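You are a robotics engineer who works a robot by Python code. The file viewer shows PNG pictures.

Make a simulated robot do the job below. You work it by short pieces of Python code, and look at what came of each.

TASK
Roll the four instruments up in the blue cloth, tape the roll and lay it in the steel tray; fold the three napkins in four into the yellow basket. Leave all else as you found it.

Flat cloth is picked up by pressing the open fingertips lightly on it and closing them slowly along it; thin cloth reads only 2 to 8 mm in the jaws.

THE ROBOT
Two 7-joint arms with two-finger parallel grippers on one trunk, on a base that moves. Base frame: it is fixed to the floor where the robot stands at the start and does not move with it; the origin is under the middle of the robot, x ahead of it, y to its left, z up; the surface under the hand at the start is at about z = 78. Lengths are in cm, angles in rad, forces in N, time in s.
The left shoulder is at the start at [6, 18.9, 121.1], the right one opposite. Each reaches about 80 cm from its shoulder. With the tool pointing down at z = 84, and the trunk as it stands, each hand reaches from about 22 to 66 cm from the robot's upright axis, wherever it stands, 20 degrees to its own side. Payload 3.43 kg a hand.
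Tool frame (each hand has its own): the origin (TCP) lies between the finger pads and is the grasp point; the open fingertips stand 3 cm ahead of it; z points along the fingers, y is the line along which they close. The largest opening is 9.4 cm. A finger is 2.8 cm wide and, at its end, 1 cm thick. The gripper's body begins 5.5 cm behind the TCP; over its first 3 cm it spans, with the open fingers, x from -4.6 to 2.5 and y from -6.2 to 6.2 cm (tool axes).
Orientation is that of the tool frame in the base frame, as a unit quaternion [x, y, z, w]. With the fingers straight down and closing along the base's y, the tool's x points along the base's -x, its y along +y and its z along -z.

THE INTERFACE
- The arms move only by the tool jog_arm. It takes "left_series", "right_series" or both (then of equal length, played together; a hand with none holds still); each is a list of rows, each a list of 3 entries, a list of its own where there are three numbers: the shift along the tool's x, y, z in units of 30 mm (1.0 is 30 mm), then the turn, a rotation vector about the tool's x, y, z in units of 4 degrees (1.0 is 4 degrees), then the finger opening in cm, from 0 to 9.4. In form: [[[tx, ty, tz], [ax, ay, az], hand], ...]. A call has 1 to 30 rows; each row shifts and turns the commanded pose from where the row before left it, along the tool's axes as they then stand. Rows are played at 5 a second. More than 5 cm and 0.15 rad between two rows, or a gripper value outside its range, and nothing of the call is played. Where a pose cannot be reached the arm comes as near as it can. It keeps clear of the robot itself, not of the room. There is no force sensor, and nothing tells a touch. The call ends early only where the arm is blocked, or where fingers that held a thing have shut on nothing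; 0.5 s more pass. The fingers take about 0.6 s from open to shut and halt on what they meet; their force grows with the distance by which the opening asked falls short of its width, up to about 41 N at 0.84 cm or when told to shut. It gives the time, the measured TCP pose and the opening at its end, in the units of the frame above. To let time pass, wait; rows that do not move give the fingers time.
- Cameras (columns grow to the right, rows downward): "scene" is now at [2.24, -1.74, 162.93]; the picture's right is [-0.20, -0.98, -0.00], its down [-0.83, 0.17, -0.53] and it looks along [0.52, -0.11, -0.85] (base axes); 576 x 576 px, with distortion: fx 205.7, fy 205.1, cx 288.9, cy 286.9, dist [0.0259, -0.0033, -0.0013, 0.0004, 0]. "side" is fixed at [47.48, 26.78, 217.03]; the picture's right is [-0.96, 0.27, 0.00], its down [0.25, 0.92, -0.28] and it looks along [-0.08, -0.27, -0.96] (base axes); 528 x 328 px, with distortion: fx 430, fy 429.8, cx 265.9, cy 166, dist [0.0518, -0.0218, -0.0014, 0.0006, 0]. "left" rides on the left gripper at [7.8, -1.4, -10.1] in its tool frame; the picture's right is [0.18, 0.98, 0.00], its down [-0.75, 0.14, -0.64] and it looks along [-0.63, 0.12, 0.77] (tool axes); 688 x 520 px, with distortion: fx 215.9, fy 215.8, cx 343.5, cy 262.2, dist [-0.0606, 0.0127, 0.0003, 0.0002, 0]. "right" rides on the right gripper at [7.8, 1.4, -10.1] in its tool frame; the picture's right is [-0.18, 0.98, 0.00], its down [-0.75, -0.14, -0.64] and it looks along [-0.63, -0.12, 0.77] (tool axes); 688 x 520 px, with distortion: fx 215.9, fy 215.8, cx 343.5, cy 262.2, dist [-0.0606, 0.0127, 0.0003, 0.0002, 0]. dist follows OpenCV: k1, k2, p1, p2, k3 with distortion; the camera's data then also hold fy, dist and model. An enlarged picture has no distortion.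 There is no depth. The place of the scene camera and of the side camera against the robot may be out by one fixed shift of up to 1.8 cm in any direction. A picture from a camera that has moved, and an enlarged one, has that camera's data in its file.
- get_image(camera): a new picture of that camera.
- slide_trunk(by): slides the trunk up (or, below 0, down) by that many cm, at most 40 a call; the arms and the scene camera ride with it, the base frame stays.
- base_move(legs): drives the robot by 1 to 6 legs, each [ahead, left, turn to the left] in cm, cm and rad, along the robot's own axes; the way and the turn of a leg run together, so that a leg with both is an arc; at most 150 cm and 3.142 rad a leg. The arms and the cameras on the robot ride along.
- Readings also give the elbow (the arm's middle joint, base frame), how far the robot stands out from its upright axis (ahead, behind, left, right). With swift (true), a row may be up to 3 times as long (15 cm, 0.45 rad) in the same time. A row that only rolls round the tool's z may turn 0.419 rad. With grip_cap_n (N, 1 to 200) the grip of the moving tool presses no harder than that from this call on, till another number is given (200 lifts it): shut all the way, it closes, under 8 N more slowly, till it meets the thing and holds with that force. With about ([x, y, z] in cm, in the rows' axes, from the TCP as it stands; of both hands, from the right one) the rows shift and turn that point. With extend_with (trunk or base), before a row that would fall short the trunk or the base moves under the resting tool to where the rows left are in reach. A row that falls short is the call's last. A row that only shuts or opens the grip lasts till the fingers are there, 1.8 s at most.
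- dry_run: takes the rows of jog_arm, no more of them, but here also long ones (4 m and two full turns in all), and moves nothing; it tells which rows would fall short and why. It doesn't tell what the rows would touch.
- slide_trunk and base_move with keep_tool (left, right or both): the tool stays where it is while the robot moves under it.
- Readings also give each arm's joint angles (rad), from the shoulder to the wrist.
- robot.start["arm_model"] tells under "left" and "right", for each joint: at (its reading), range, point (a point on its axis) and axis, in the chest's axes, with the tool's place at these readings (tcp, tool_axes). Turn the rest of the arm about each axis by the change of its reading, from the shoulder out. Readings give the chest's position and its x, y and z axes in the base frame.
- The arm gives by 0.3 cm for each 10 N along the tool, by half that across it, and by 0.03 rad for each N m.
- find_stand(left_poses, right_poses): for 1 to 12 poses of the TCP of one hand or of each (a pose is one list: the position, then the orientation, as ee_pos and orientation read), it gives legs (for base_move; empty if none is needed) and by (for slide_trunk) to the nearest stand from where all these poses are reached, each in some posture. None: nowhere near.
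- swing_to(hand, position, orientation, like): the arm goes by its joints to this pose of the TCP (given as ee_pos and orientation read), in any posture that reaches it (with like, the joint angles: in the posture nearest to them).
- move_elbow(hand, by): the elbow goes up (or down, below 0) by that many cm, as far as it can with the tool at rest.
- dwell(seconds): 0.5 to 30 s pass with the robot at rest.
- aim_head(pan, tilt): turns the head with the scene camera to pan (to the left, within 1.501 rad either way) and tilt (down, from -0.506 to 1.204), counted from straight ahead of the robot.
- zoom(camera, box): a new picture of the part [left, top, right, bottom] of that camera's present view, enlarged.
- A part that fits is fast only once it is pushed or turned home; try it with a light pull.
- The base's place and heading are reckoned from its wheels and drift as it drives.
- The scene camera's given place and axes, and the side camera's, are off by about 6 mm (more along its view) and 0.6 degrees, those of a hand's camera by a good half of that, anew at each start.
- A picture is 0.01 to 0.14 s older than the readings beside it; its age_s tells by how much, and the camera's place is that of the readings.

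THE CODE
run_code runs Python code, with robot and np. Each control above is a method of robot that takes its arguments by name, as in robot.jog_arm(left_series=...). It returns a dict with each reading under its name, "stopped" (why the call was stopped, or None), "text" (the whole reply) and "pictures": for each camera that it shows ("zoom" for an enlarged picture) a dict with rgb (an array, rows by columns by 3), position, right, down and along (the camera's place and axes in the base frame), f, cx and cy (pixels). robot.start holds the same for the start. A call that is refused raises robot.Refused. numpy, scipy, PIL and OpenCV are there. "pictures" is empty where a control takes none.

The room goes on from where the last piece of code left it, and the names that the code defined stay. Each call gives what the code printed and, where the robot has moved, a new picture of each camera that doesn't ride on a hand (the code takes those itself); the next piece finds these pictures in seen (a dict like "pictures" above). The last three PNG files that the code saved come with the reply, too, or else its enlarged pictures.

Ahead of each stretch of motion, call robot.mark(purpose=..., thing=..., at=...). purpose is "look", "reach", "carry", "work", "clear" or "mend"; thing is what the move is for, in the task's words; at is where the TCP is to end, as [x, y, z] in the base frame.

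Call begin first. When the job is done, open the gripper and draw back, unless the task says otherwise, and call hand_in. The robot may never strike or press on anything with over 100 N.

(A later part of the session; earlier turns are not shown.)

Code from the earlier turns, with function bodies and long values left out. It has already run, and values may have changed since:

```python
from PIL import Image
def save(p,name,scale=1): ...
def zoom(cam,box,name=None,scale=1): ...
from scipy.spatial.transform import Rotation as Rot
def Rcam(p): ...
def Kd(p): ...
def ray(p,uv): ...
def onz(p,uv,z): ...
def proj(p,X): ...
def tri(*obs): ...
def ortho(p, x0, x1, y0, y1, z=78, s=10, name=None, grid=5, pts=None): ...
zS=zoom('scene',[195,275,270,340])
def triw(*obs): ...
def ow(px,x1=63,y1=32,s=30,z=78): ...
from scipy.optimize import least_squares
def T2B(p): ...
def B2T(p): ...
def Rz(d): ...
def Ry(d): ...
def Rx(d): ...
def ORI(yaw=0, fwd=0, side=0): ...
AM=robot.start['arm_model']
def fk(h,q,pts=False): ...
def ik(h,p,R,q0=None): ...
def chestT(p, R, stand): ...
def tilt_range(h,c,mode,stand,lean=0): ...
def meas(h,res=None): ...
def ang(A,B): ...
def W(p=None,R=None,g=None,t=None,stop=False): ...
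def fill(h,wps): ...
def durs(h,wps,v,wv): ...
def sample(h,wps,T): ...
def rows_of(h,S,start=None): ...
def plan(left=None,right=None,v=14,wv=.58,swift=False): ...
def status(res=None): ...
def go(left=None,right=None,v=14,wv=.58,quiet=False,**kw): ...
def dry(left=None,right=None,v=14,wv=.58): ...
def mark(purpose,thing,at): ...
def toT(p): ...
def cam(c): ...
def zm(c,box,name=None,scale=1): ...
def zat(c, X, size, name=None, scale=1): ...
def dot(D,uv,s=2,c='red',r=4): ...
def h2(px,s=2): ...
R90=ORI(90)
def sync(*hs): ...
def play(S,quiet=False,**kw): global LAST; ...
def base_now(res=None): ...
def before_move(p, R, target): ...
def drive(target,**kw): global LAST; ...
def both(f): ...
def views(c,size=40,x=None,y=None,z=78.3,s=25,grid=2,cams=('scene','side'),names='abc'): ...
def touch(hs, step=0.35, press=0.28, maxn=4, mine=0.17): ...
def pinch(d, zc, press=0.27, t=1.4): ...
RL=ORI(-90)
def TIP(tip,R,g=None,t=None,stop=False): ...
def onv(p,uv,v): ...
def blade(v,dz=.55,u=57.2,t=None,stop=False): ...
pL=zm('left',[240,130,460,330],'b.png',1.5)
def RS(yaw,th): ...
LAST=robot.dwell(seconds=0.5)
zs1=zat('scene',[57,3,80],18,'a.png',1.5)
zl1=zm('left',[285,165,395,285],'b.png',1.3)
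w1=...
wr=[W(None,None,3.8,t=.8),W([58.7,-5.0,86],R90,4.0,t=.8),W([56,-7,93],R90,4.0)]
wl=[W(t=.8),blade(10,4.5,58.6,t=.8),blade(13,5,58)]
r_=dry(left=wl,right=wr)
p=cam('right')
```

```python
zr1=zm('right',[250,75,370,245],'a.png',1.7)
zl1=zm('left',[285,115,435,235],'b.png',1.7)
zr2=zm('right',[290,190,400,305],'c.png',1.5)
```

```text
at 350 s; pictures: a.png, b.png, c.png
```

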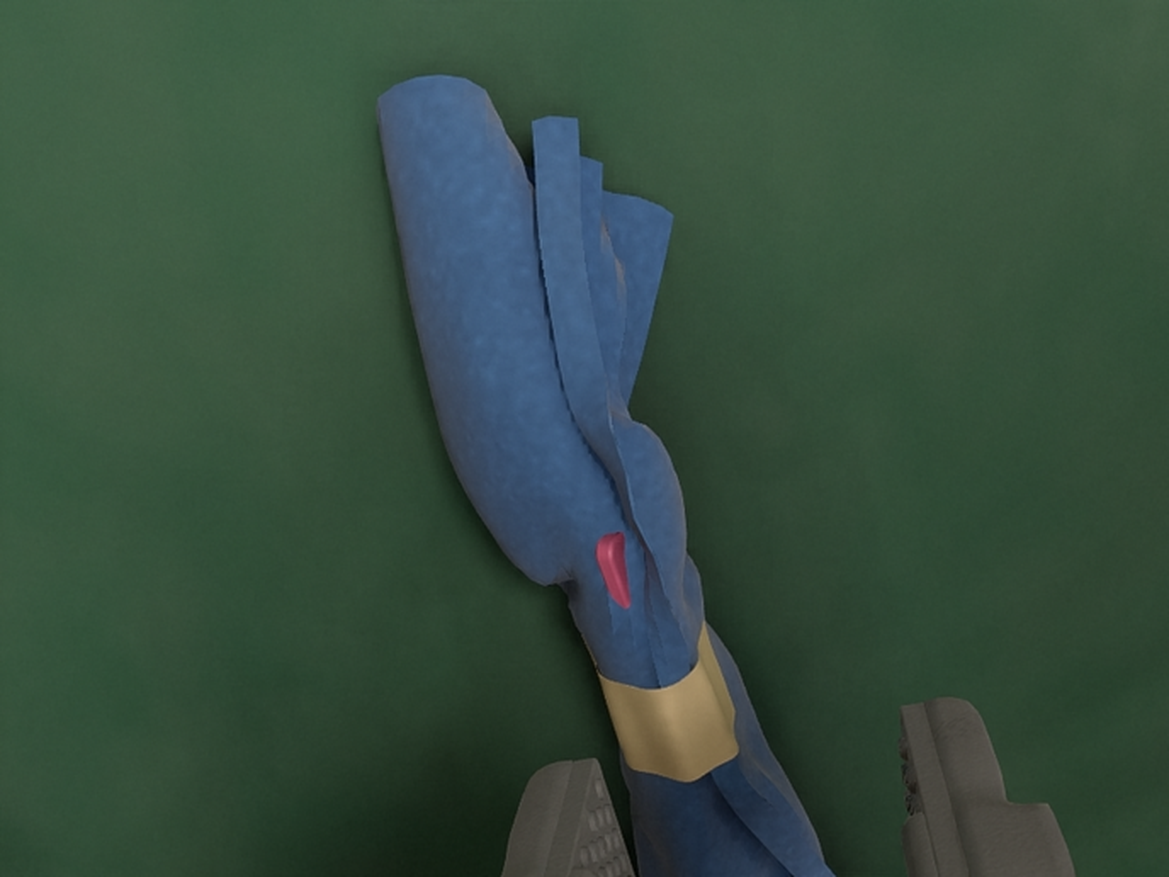

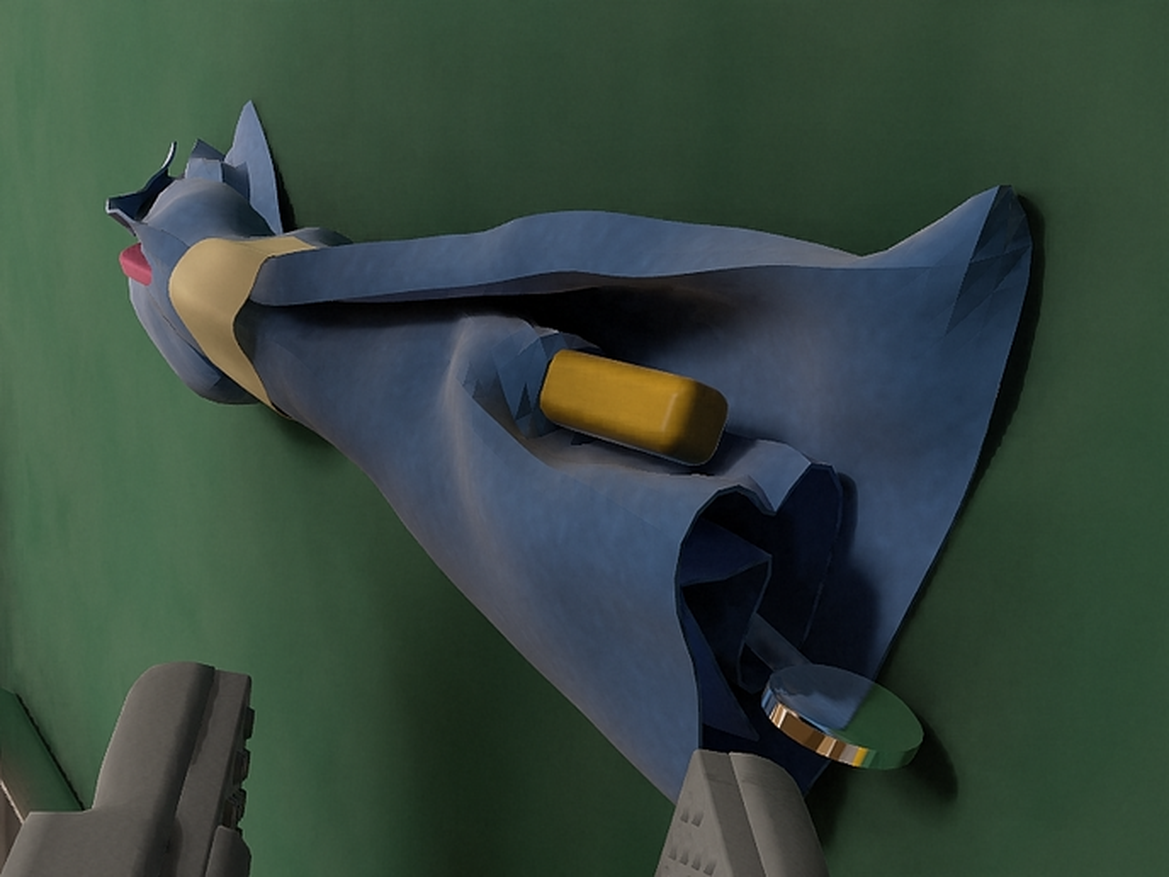

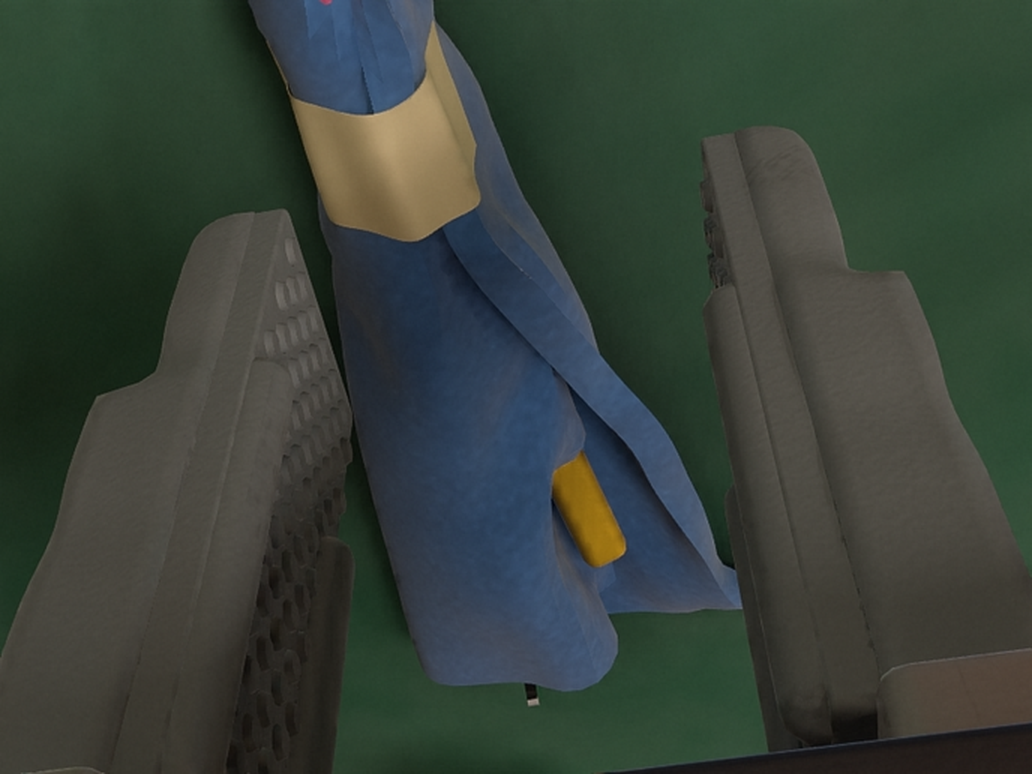

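```python
zs1=zat('scene',[57,4,80],18,'a.png',1.6)
pR=cam('right');ortho(pR,48,66,-22,14,z=79.7,s=30,name='b.png',grid=2)
```

```text
at 350 s; pictures: a.png, b.png
```

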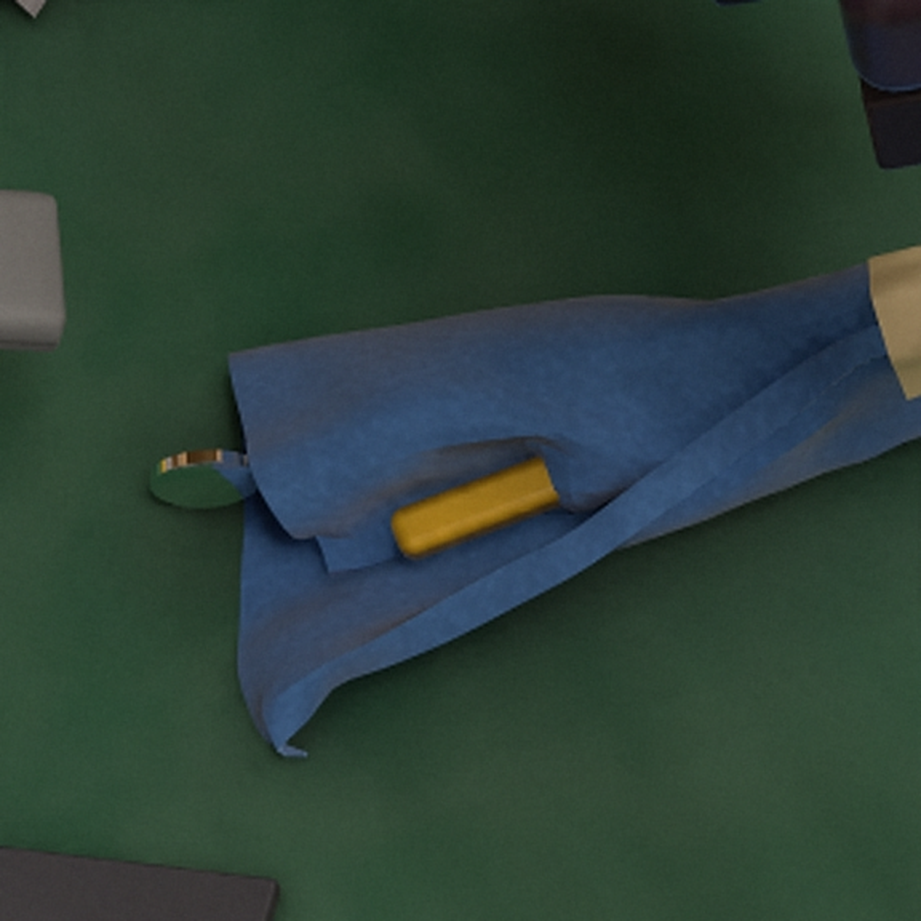

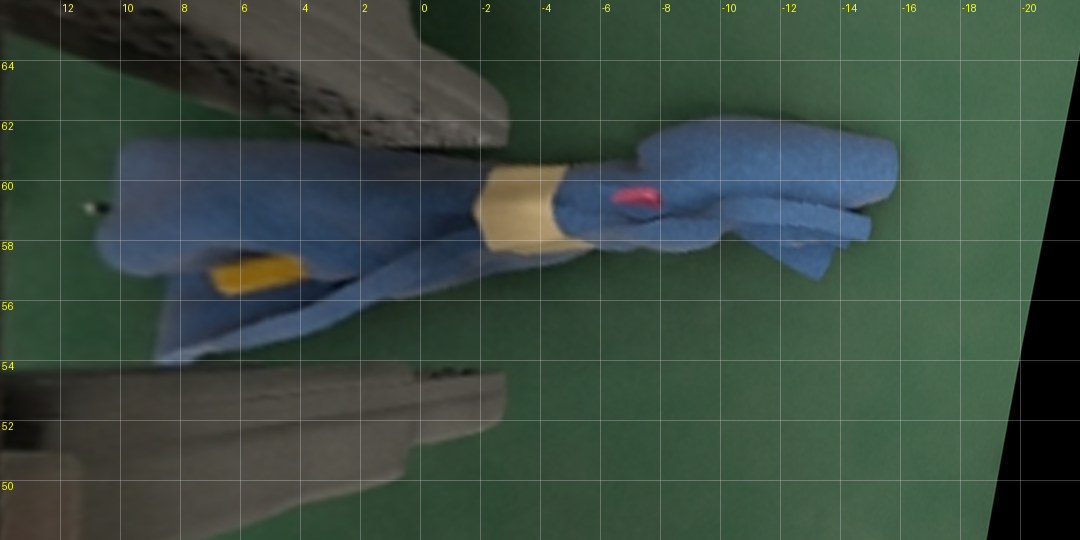

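```python
for n,a,b in[('mirror centre',(203,482),(842,712)),('yellow end',(402,535),(705,422)),('mouth near top',(300,538),(725,487)),('inner near',(328,572),(822,465)),('corner',(290,752),(1012,190)),('yellow root',(550,482),(550,385))]:
    print(n,tri((zs1,h2(a,1.6)),(zl1,h2(b,1.7))))
zs2=zat('scene',[59,-13,80],16,'a.png',1.6)
```

```text
mirror centre (array([58.4 ,  9.28, 78.67]), array([0.07, 0.07]))
yellow end (array([56.12,  5.46, 79.15]), array([0.14, 0.14]))
mouth near top (array([56.16,  7.29, 79.98]), array([0.01, 0.01]))
inner near (array([56.05,  7.07, 78.34]), array([0.12, 0.12]))
corner (array([52.52,  8.18, 77.97]), array([0.14, 0.14]))
yellow root (array([56.57,  2.45, 79.67]), array([0.01, 0.01]))
at 350 s; pictures: a.png
```

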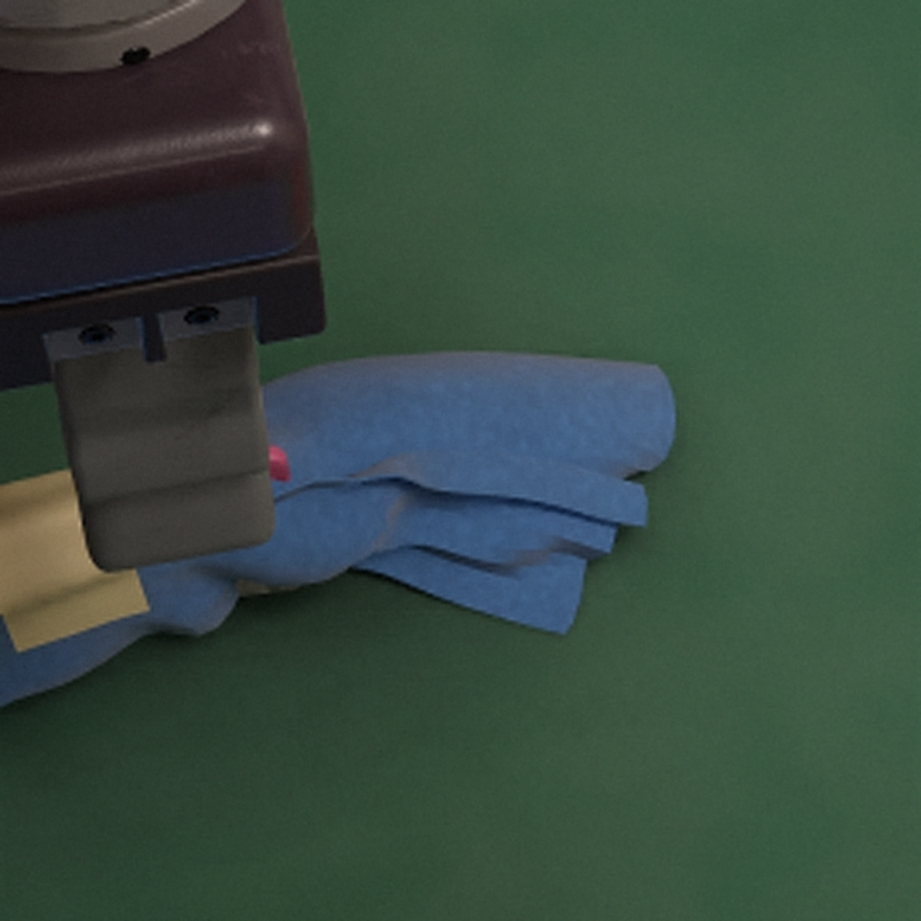

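```python
w1=[blade(12.6,1.5,58.4),blade(11.2,.75,58.4,t=.6),blade(8.3,.75,58.4,t=1.2,stop=True)]
r_=dry(left=w1);assert 'every row' in r_['text']
mark('mend','mirror into the roll',[58.4,9.5,82.6])
go(left=w1)
pR=cam('right');ortho(pR,48,66,-22,14,z=79.7,s=30,name='a.png',grid=2)
zl1=zm('left',[285,130,435,250],'b.png',1.7)
zs1=zat('scene',[57,0,80],30,'c.png',1.6)
```

```text
11 rows; every row is in reach
l p [58.31  9.42 82.66] err [-0.09 -0.12  0.07] aerr 0.002 g 4.06 q [ 0.3   1.49  0.25  1.03 -2.02 -1.22  1.95] elb [ 45.  24. 116.]
r p [56.27 -7.01 93.06] err [ 0.27 -0.01  0.06] aerr 0.013 g 4.12 q [-0.38  0.66  0.63  1.29 -0.    0.57 -1.18] elb [ 40. -13. 135.]
t 352.5 stopped None base [9.28, -6.06, -0.132] chest [9.64, -5.71, 121.12]
at 352 s; pictures: scene, side, a.png, b.png, c.png
```

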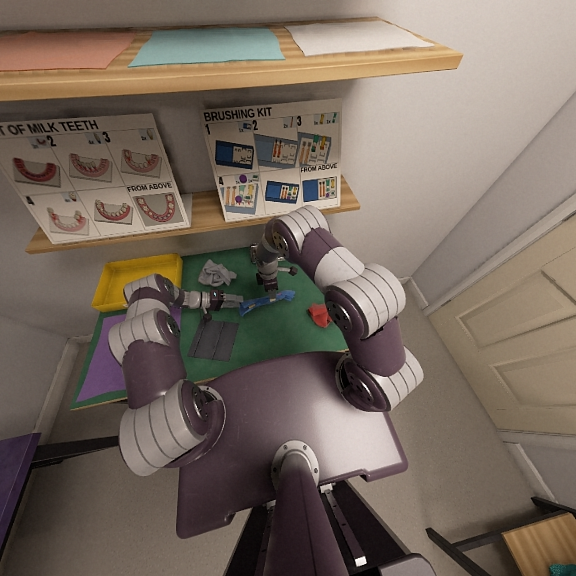

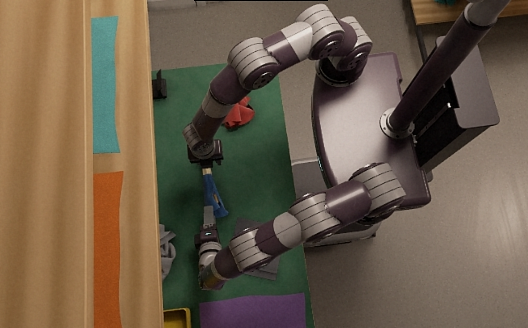

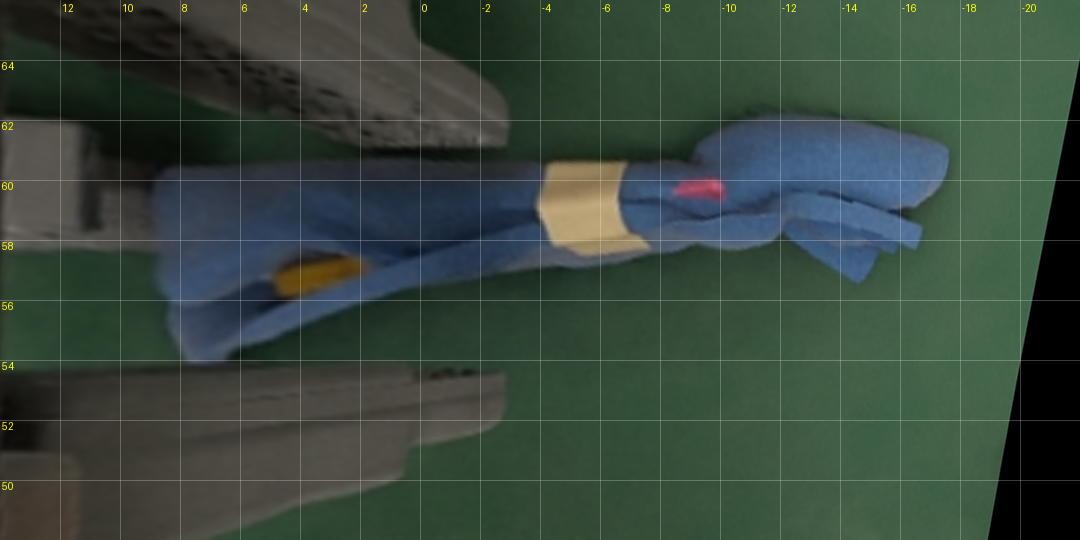

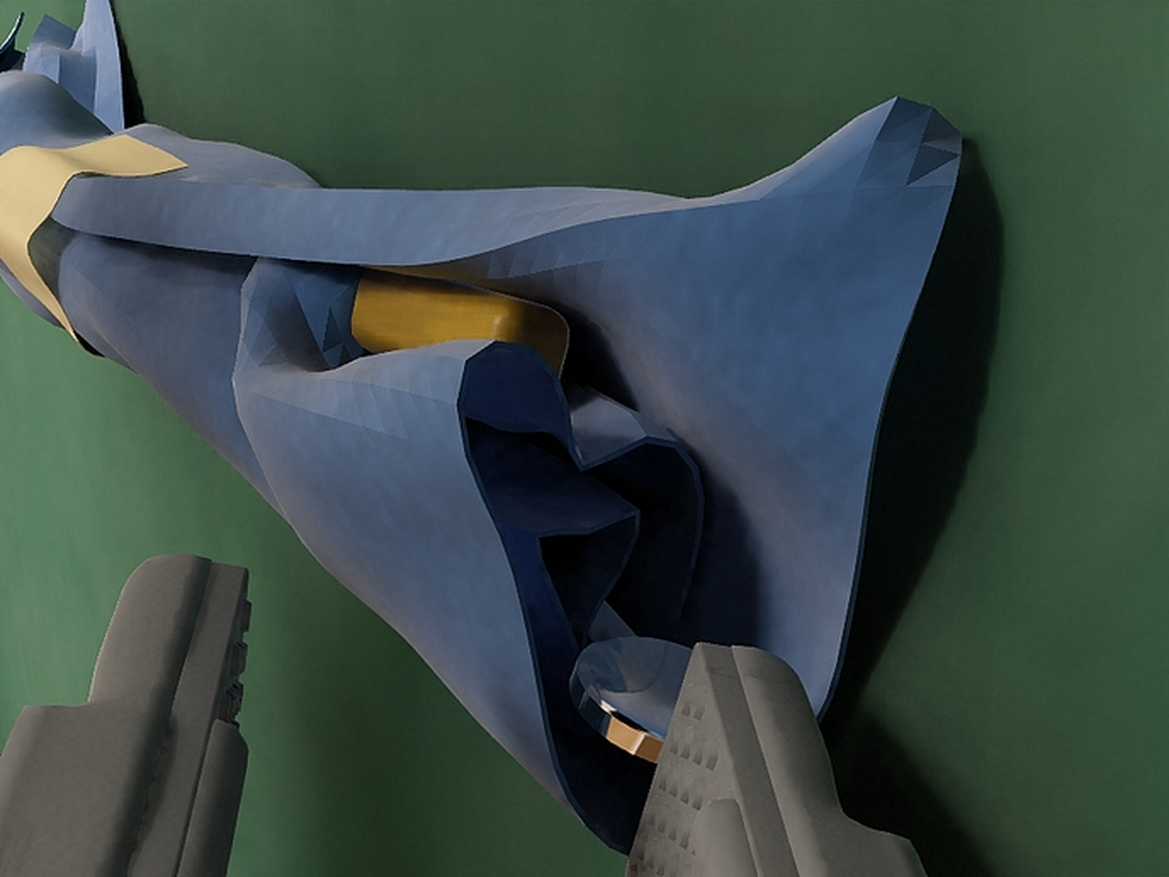

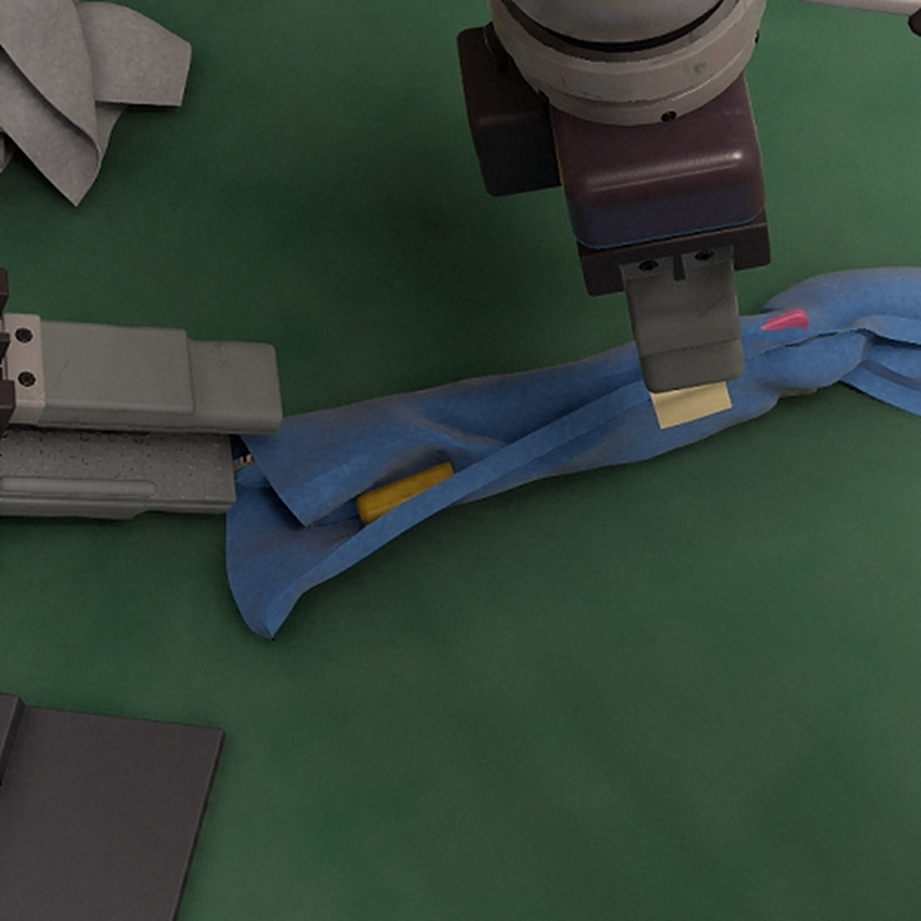

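```python
k=576/360
for n,a,b in[('yellow',(135,139),(284,174)),('white',(151,103),(300,137)),('pink',(115,177),(272,213)),('mirror',(42,277),(203,232))]:
    A=onz(zS,np.array(a)*k,79.8);B=onz(zS,np.array(b)*k,79.8);print(n,np.linalg.norm(A-B).round(1))
pR=cam('right');ortho(pR,70,100,-46,6,z=81.3,s=22,name='a.png',grid=2)
zs2=zat('scene',[82,-20,81],50);ortho(zs2,64,100,-48,6,z=81,s=20,name='b.png',grid=2)
ortho(pR,52,66,-22,-2,z=80.2,s=50,name='c.png',grid=1)
```

```text
yellow 15.0
white 15.3
pink 15.4
mirror 14.2
at 352 s; pictures: a.png, b.png, c.png
```

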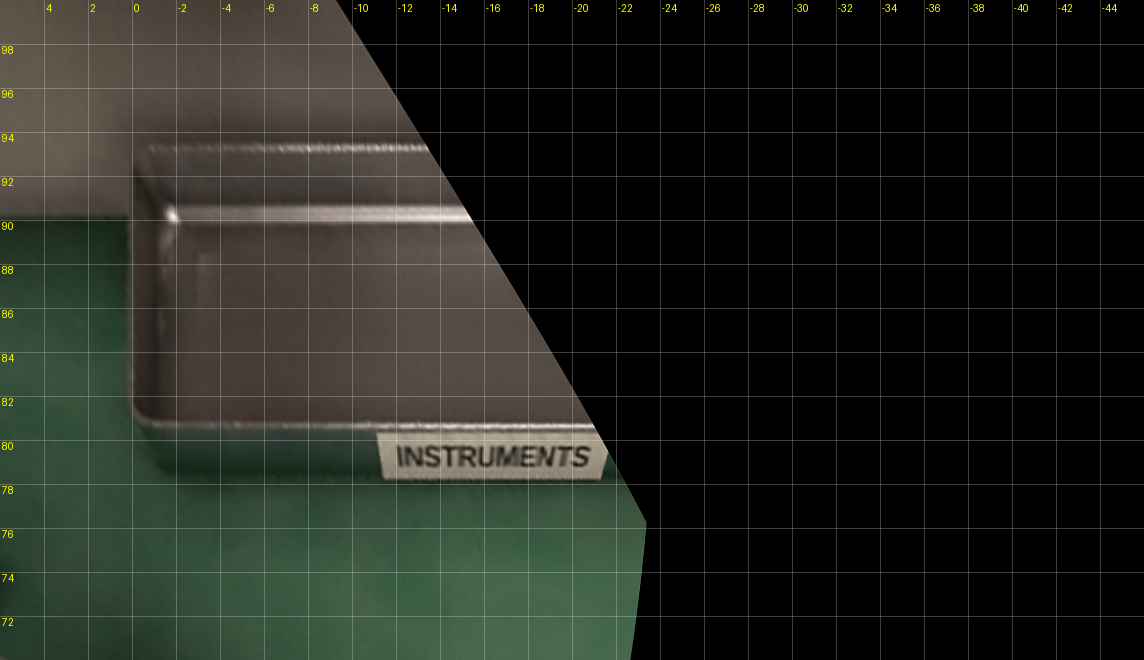

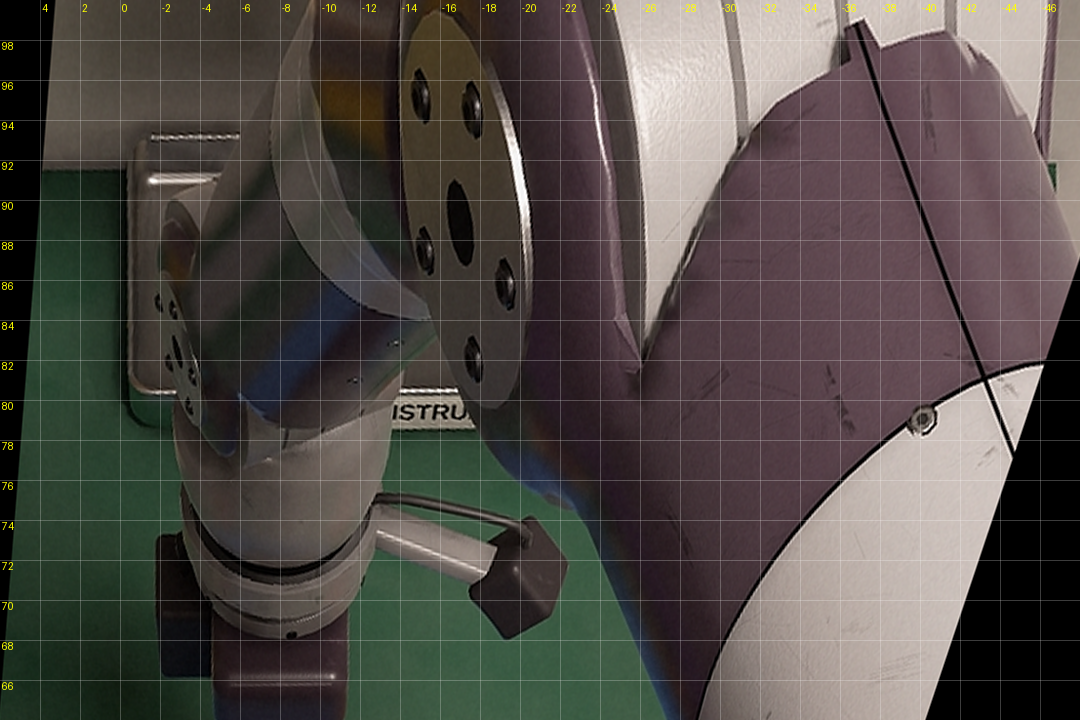

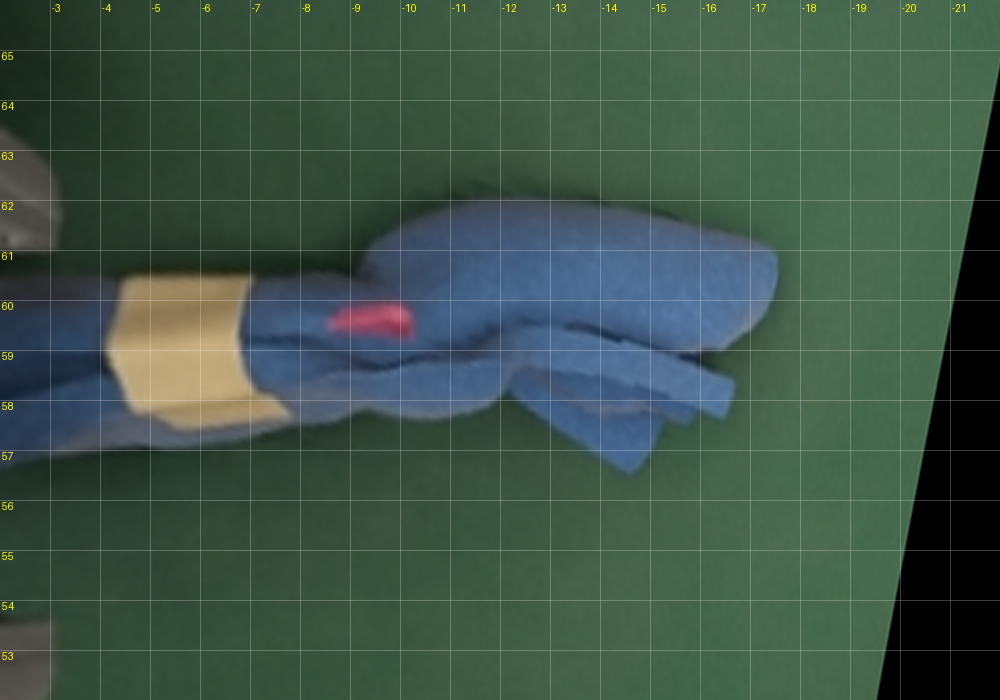

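```python
wl=[blade(12,1.5,58.2,t=.6),W([55,17,87],ORI(-5,15,-47)),W([50,16,89],ORI(-25,30,-15)),W([47,12,89],ORI(-50,15,5)),W([50,9.5,88],ORI(-78,4,2),3.2),W([53,8,86.5],RL,3.0)]
wr=[W([56,-8,93],ORI(80),4.2,t=.6),W([56,-11,93],ORI(50)),W([57,-14,92.5],ORI(5)),W([58,-16,91.5],ORI(-35)),W([59,-16,90],ORI(-70),5.5),W([59.3,-15.5,88],RL,6.4)]
r_=dry(left=wl,right=wr);assert 'every row' in r_['text']
mark('mend','open corner of the blue cloth',[53,8,86.5])
go(left=wl,right=wr,grip_cap_n=200)
pL=cam('left');ortho(pL,47,65,-10,14,z=78.5,s=40,name='a.png',grid=1)
pR=cam('right');ortho(pR,50,66,-22,4,z=80,s=40,name='b.png',grid=1)
zs1=zat('scene',[57,-3,80],36,'c.png',1.6)
```

```text
32 rows; left hand would fall short: row 28, 29, 30 (row 28: joint 7 at its end (1 is at the shoulder); short by 1.4 cm and 0.07 rad; another posture of the arm reaches the last pose; with extend_with the robot looks for a place from which the rows are in reach)
Traceback (most recent call last):
  File "code108", line 3, in <module>
    r_=dry(left=wl,right=wr);assert 'every row' in r_['text']
                                    ^^^^^^^^^^^^^^^^^^^^^^^^^
AssertionError
at 352 s; pictures: scene, side
```

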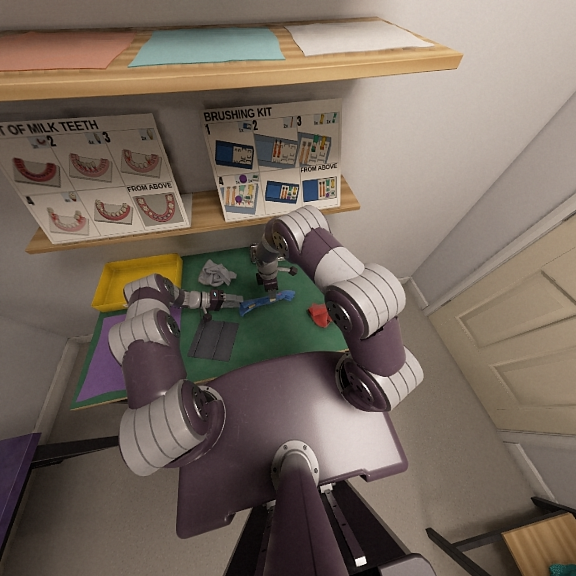

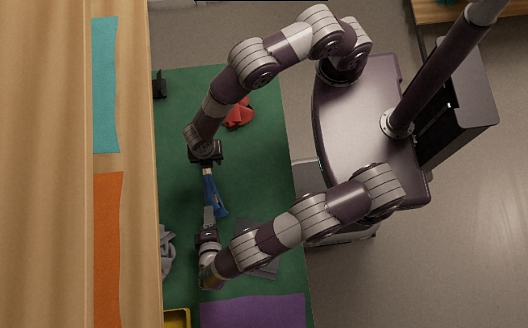

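```python
print(base_now())
wl=[blade(12,1.5,58.2,t=.6),W([55,16,87],ORI(-8,17,-45)),W([53,14.5,89],ORI(-28,32,-15)),W([52,14.6,89.5],ORI(-48,28,0)),W([52,14.6,89],ORI(-72,4,0),3.2),W([53,8,86.5],RL,3.0)]
r_=dry(left=wl,right=wr)
q=np.array(LAST['left_joint angles']);u,v,h=base_now()
S=plan(wl,None)['left']
def ikf(hh,p,R,q0,j3):
    m=AM[hh];rg=np.array(m['range']);q0=np.clip(q0,rg[:,0]+.041,rg[:,1]-.041)
    def f(q):
        a,B=fk(hh,q);return np.r_[a-p,20*Rot.from_matrix(B@R.T).as_rotvec(),0.02*(q-q0),1*(q[2]-j3)]
    s=least_squares(f,q0,bounds=(rg[:,0]+.04,rg[:,1]-.04),max_nfev=60);return s.x,np.linalg.norm(s.fun[:6])
for i,s in enumerate(S):
    p_,R_=chestT(s[0],s[1],(u+.3,v+.35,np.degrees(h),121.1));q,e=ikf('left',p_,R_,q,.4)
    if i%2==0: print(i,q.round(2),round(e,2))
```

```text
(np.float64(10.024841767836614), np.float64(-4.727001959999431), np.float64(0.005881010907552026))
32 rows; every row is in reach
0 [ 0.31  1.45  0.4   0.86 -2.06 -1.25  2.  ] 0.0
2 [ 0.37  1.44  0.4   0.83 -2.12 -1.29  2.02] 0.0
4 [ 0.41  1.23  0.4   1.22 -2.01 -1.05  1.73] 0.0
6 [ 0.43  1.06  0.4   1.58 -1.7  -0.84  1.29] 0.0
8 [ 0.38  0.96  0.4   1.75 -1.43 -0.71  0.92] 0.0
10 [ 0.3   0.89  0.4   1.9  -1.03 -0.66  0.47] 0.0
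12 [ 0.21  0.86  0.4   2.02 -0.62 -0.71  0.02] 0.0
14 [ 0.13  0.84  0.4   2.08 -0.37 -0.74 -0.29] 0.0
16 [ 0.07  0.81  0.4   2.1  -0.2  -0.69 -0.55] 0.0
18 [-0.01  0.8   0.4   2.11  0.   -0.65 -0.84] 0.0
20 [ 0.01  0.76  0.4   2.03 -0.06 -0.4  -0.93] 0.0
22 [ 0.01  0.75  0.4   1.94 -0.14 -0.15 -0.99] 0.0
24 [-0.01  0.77  0.4   1.82 -0.01  0.08 -1.25] 0.0
26 [-0.14  0.85  0.4   1.7  -0.    0.18 -1.35] 0.0
at 352 s; pictures: scene, side
```

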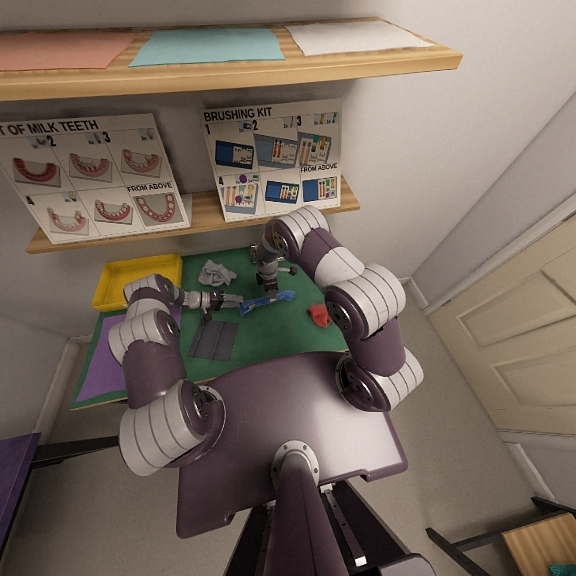

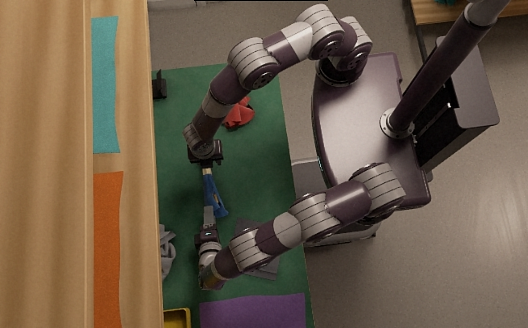

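```python
mark('mend','open corner of the blue cloth',[53,8,86.5])
go(left=wl,right=wr,grip_cap_n=200)
pL=cam('left');ortho(pL,47,65,-10,14,z=78.5,s=40,name='a.png',grid=1)
pR=cam('right');ortho(pR,50,66,-22,4,z=80,s=40,name='b.png',grid=1)
zs1=zat('scene',[57,-3,80],36,'c.png',1.6)
```

```text
l p [52.99  7.88 86.54] err [-0.01 -0.12  0.04] aerr 0.003 g 3.14 q [-0.18  1.14 -0.14  1.98 -0.02  0.15 -1.37] elb [ 45.   9. 133.]
r p [ 59.47 -15.64  88.09] err [ 0.17 -0.14  0.09] aerr 0.013 g 6.5 q [-0.17  0.81  0.63  1.18  0.    0.52  1.74] elb [ 43. -18. 131.]
t 360.9 stopped None base [9.28, -6.06, -0.132] chest [9.65, -5.81, 121.11]
at 362 s; pictures: scene, side, a.png, b.png, c.png
```

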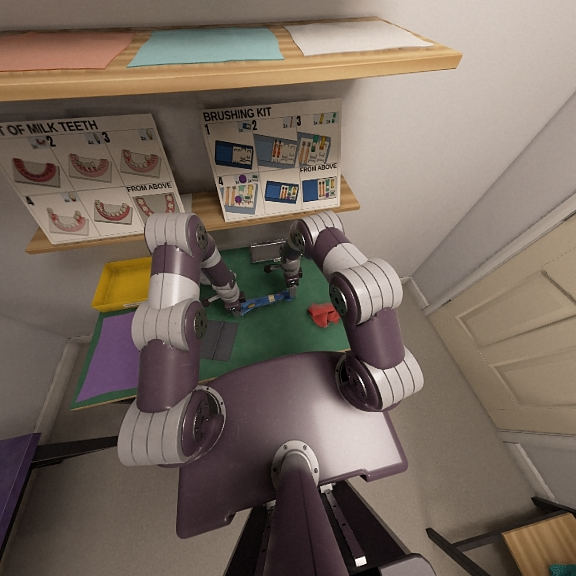

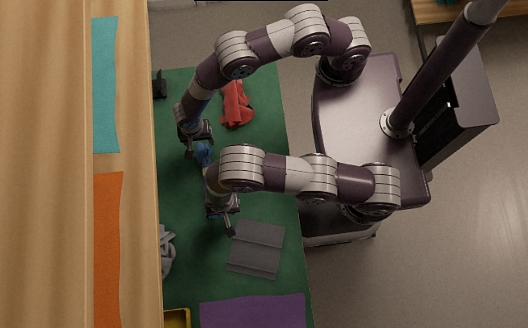

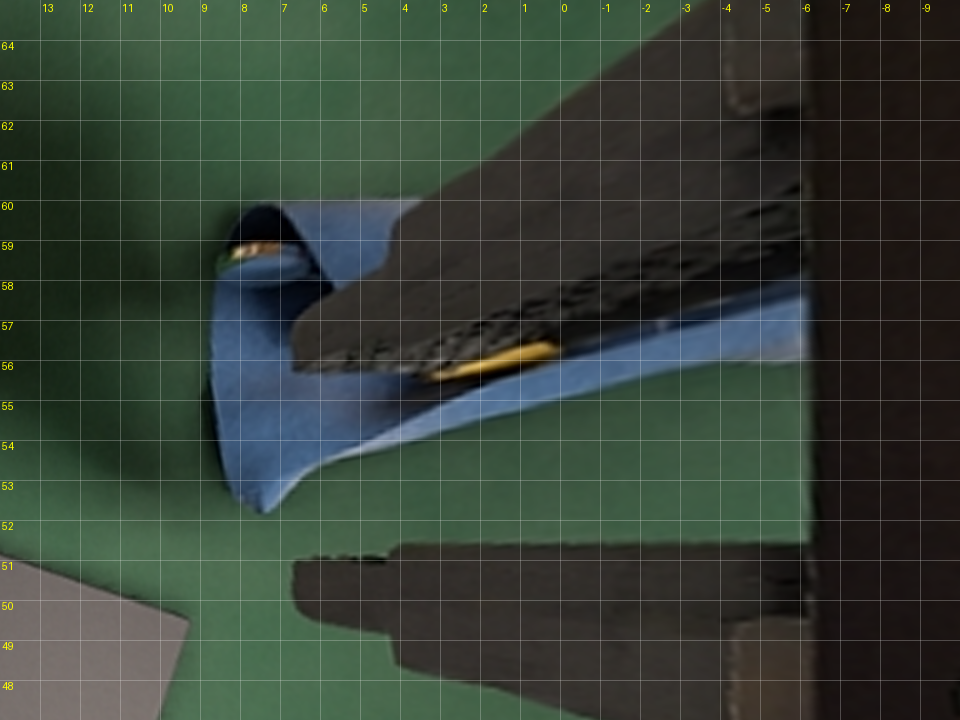

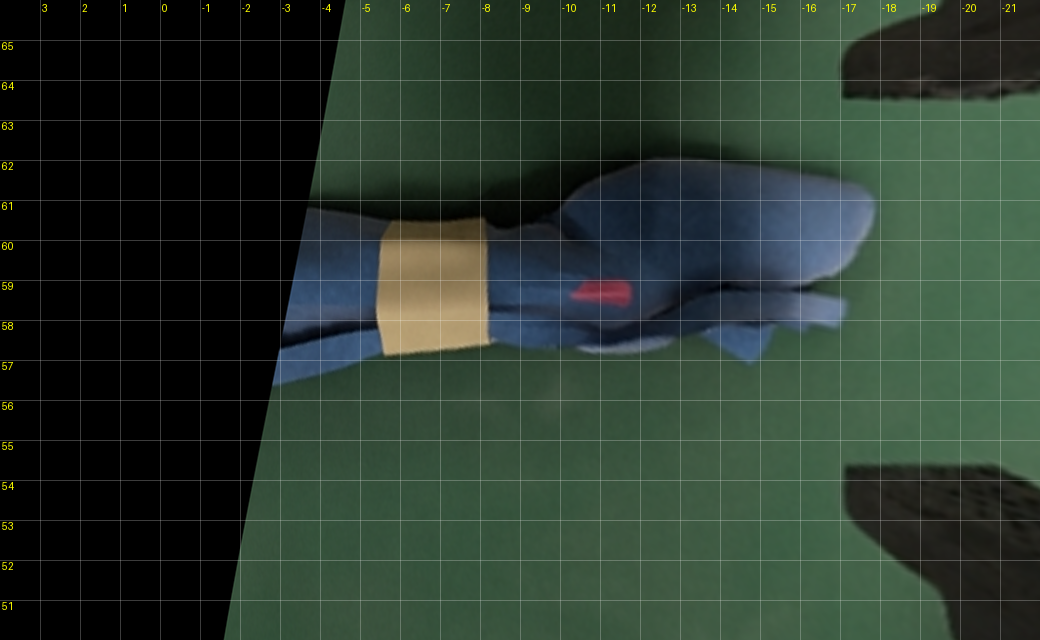

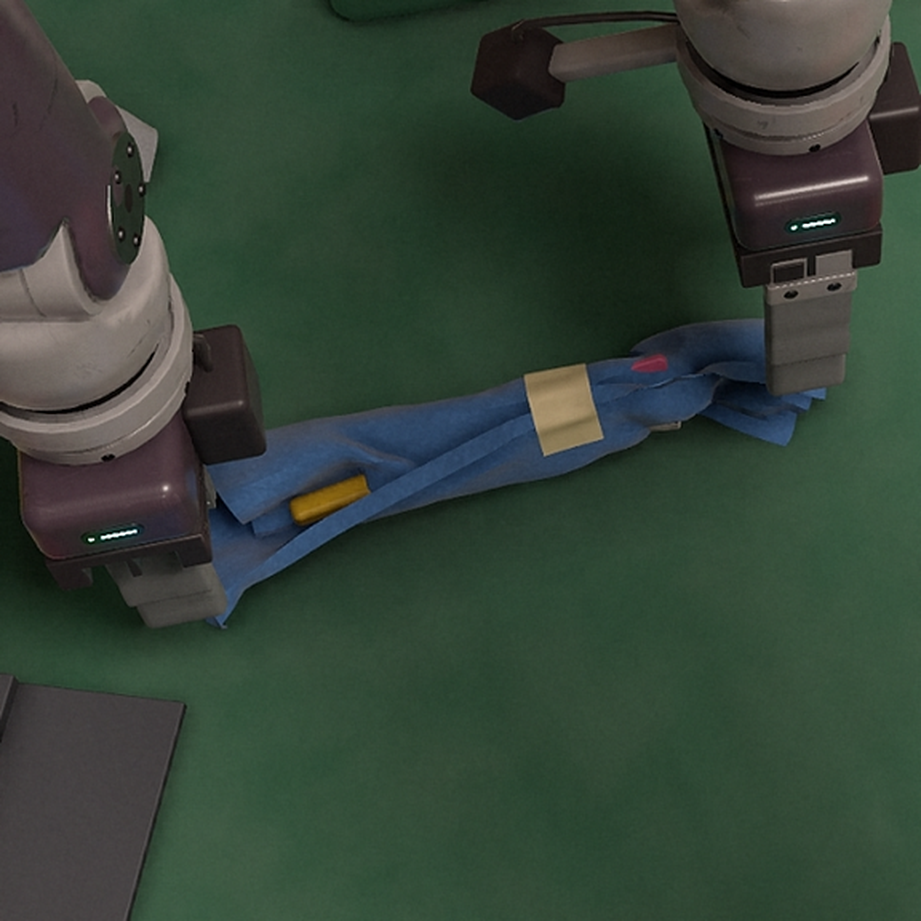

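```python
mark('reach','ends of the blue cloth roll',[53.2,7.6,80.6])
go(left=[W([53.2,7.6,82],RL,2.9,t=.8),W([53.2,7.6,80.6],RL,2.9,t=.6)],right=[W([59.1,-15.8,83],RL,6.6,t=.8),W([59.1,-15.8,81.7],RL,6.6,t=.6)])
zc=touch(['left'])
pinch({'left':[1.0,0],'right':[0,0]},{'left':zc['left'],'right':81.9},t=1.8)
zl1=zm('left',[250,130,430,310],'a.png',1.4)
zr1=zm('right',[250,110,430,310],'b.png',1.4)
zs1=zat('scene',[57,-3,80],36,'c.png',1.6)
```

```text
l p [53.13  7.45 80.79] err [-0.07 -0.15  0.19] aerr 0.003 g 2.84 q [-0.19  1.3  -0.11  1.84 -0.04  0.1  -1.35] elb [ 47.   9. 128.]
r p [ 59.27 -15.89  81.76] err [ 0.17 -0.09  0.06] aerr 0.010 g 6.5 q [-0.17  1.    0.63  1.07 -0.    0.45  1.74] elb [ 45. -18. 125.]
t 365.0 stopped None base [9.28, -6.06, -0.132] chest [9.58, -5.82, 121.11]
touch {'left': 80.79} {'left': 0.19}
l p [53.94  7.48 80.81] err [-0.26 -0.12  0.29] aerr 0.007 g 0.69 q [-0.18  1.31 -0.12  1.81  0.02  0.13 -1.41] elb [ 47.   9. 128.]
r p [ 59.2  -15.87  81.77] err [ 0.1  -0.07  0.14] aerr 0.009 g 0.56 q [-0.17  1.    0.63  1.07 -0.    0.45  1.75] elb [ 45. -18. 125.]
t 368.9 stopped None base [9.28, -6.06, -0.132] chest [9.51, -5.81, 121.15]
at 370 s; pictures: scene, side, a.png, b.png, c.png
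```

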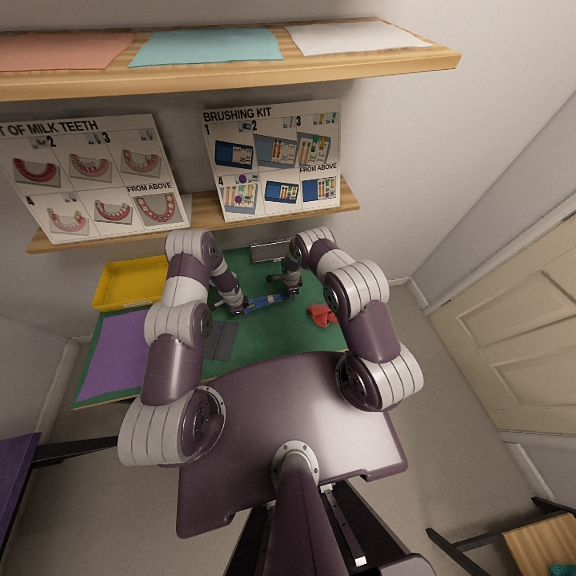

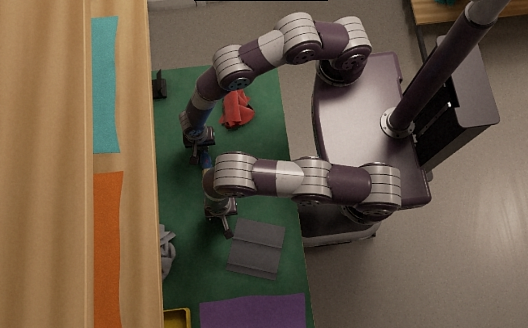

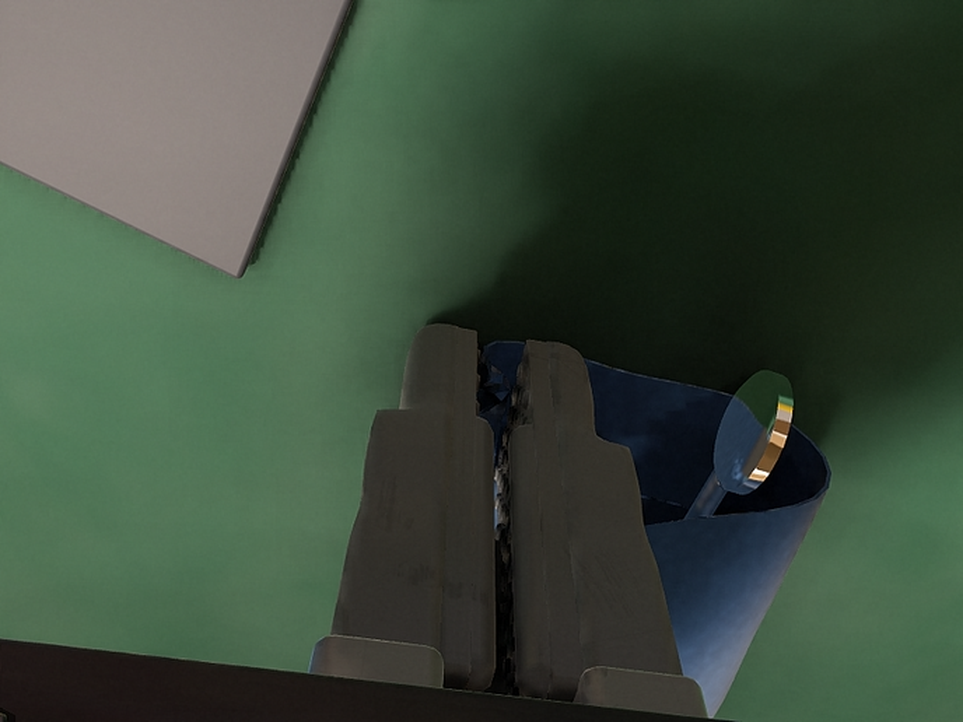

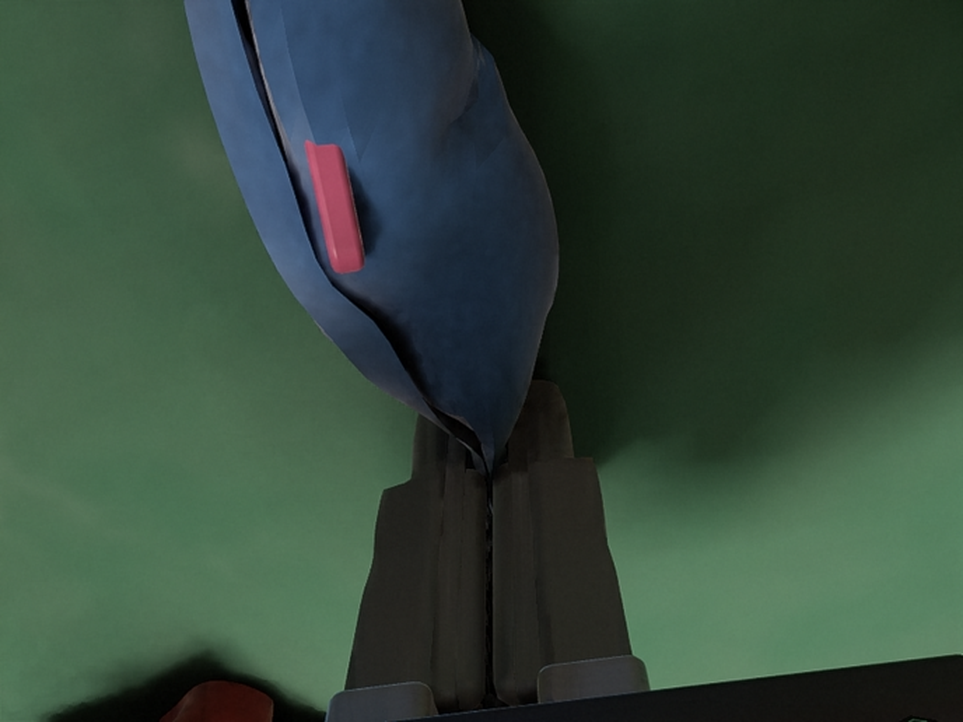

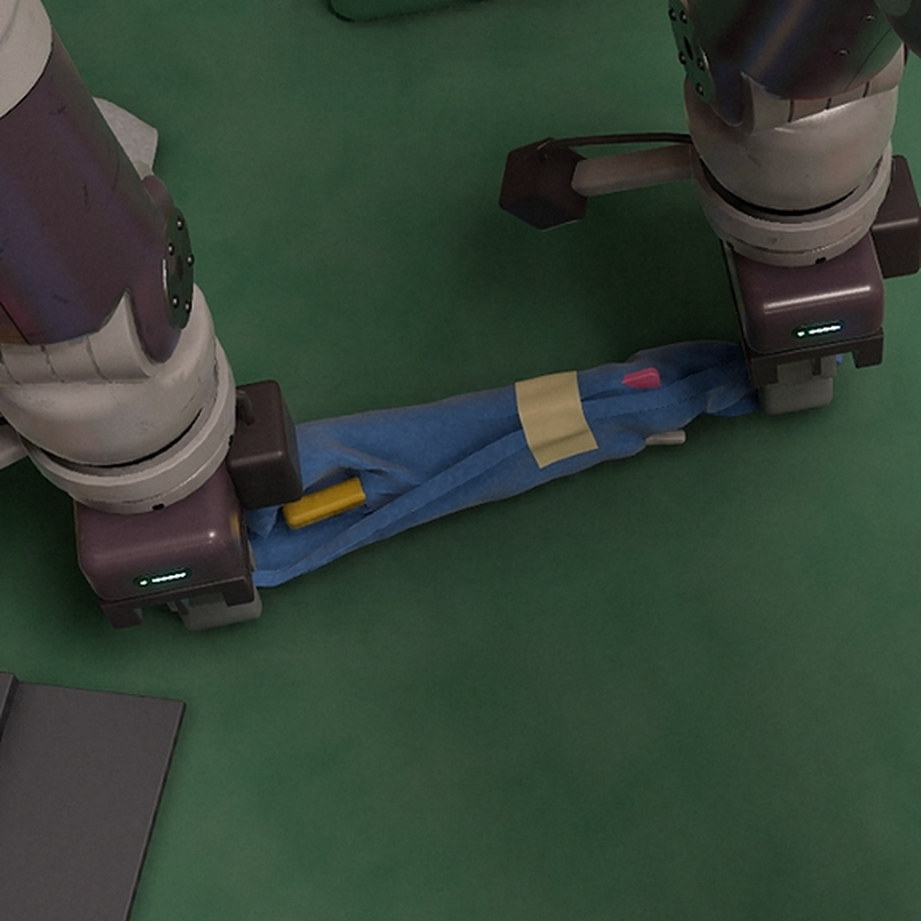

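```python
mark('work','flap of the blue cloth roll',[57,8.1,83.8])
wl=[W([54.2,7.7,82.2],t=.8),W([55.2,8.0,83.5],t=.6),W([56.9,8.2,83.9],t=.8)]
wr=[W([59.1,-16.2,82.2],t=.8),W([59.1,-16.7,82.4],t=.6),W([59.1,-17.2,82.4],t=.8)]
go(left=wl,right=wr)
zl1=zm('left',[250,130,430,310],'a.png',1.4)
zr1=zm('right',[230,40,450,310],'b.png',1.4)
zs1=zat('scene',[57,-3,80],36,'c.png',1.6)
```

```text
l p [56.88  8.01 83.97] err [-0.02 -0.19  0.07] aerr 0.005 g 0.66 q [-0.16  1.26 -0.15  1.77 -0.01  0.25 -1.4 ] elb [ 47.  10. 130.]
r p [ 59.24 -17.21  82.47] err [ 0.14 -0.01  0.07] aerr 0.009 g 0.56 q [-0.14  0.97  0.64  1.09 -0.    0.45  1.72] elb [ 45. -19. 126.]
t 372.8 stopped None base [9.28, -6.06, -0.132] chest [9.64, -5.85, 121.12]
at 375 s; pictures: scene, side, a.png, b.png, c.png
```

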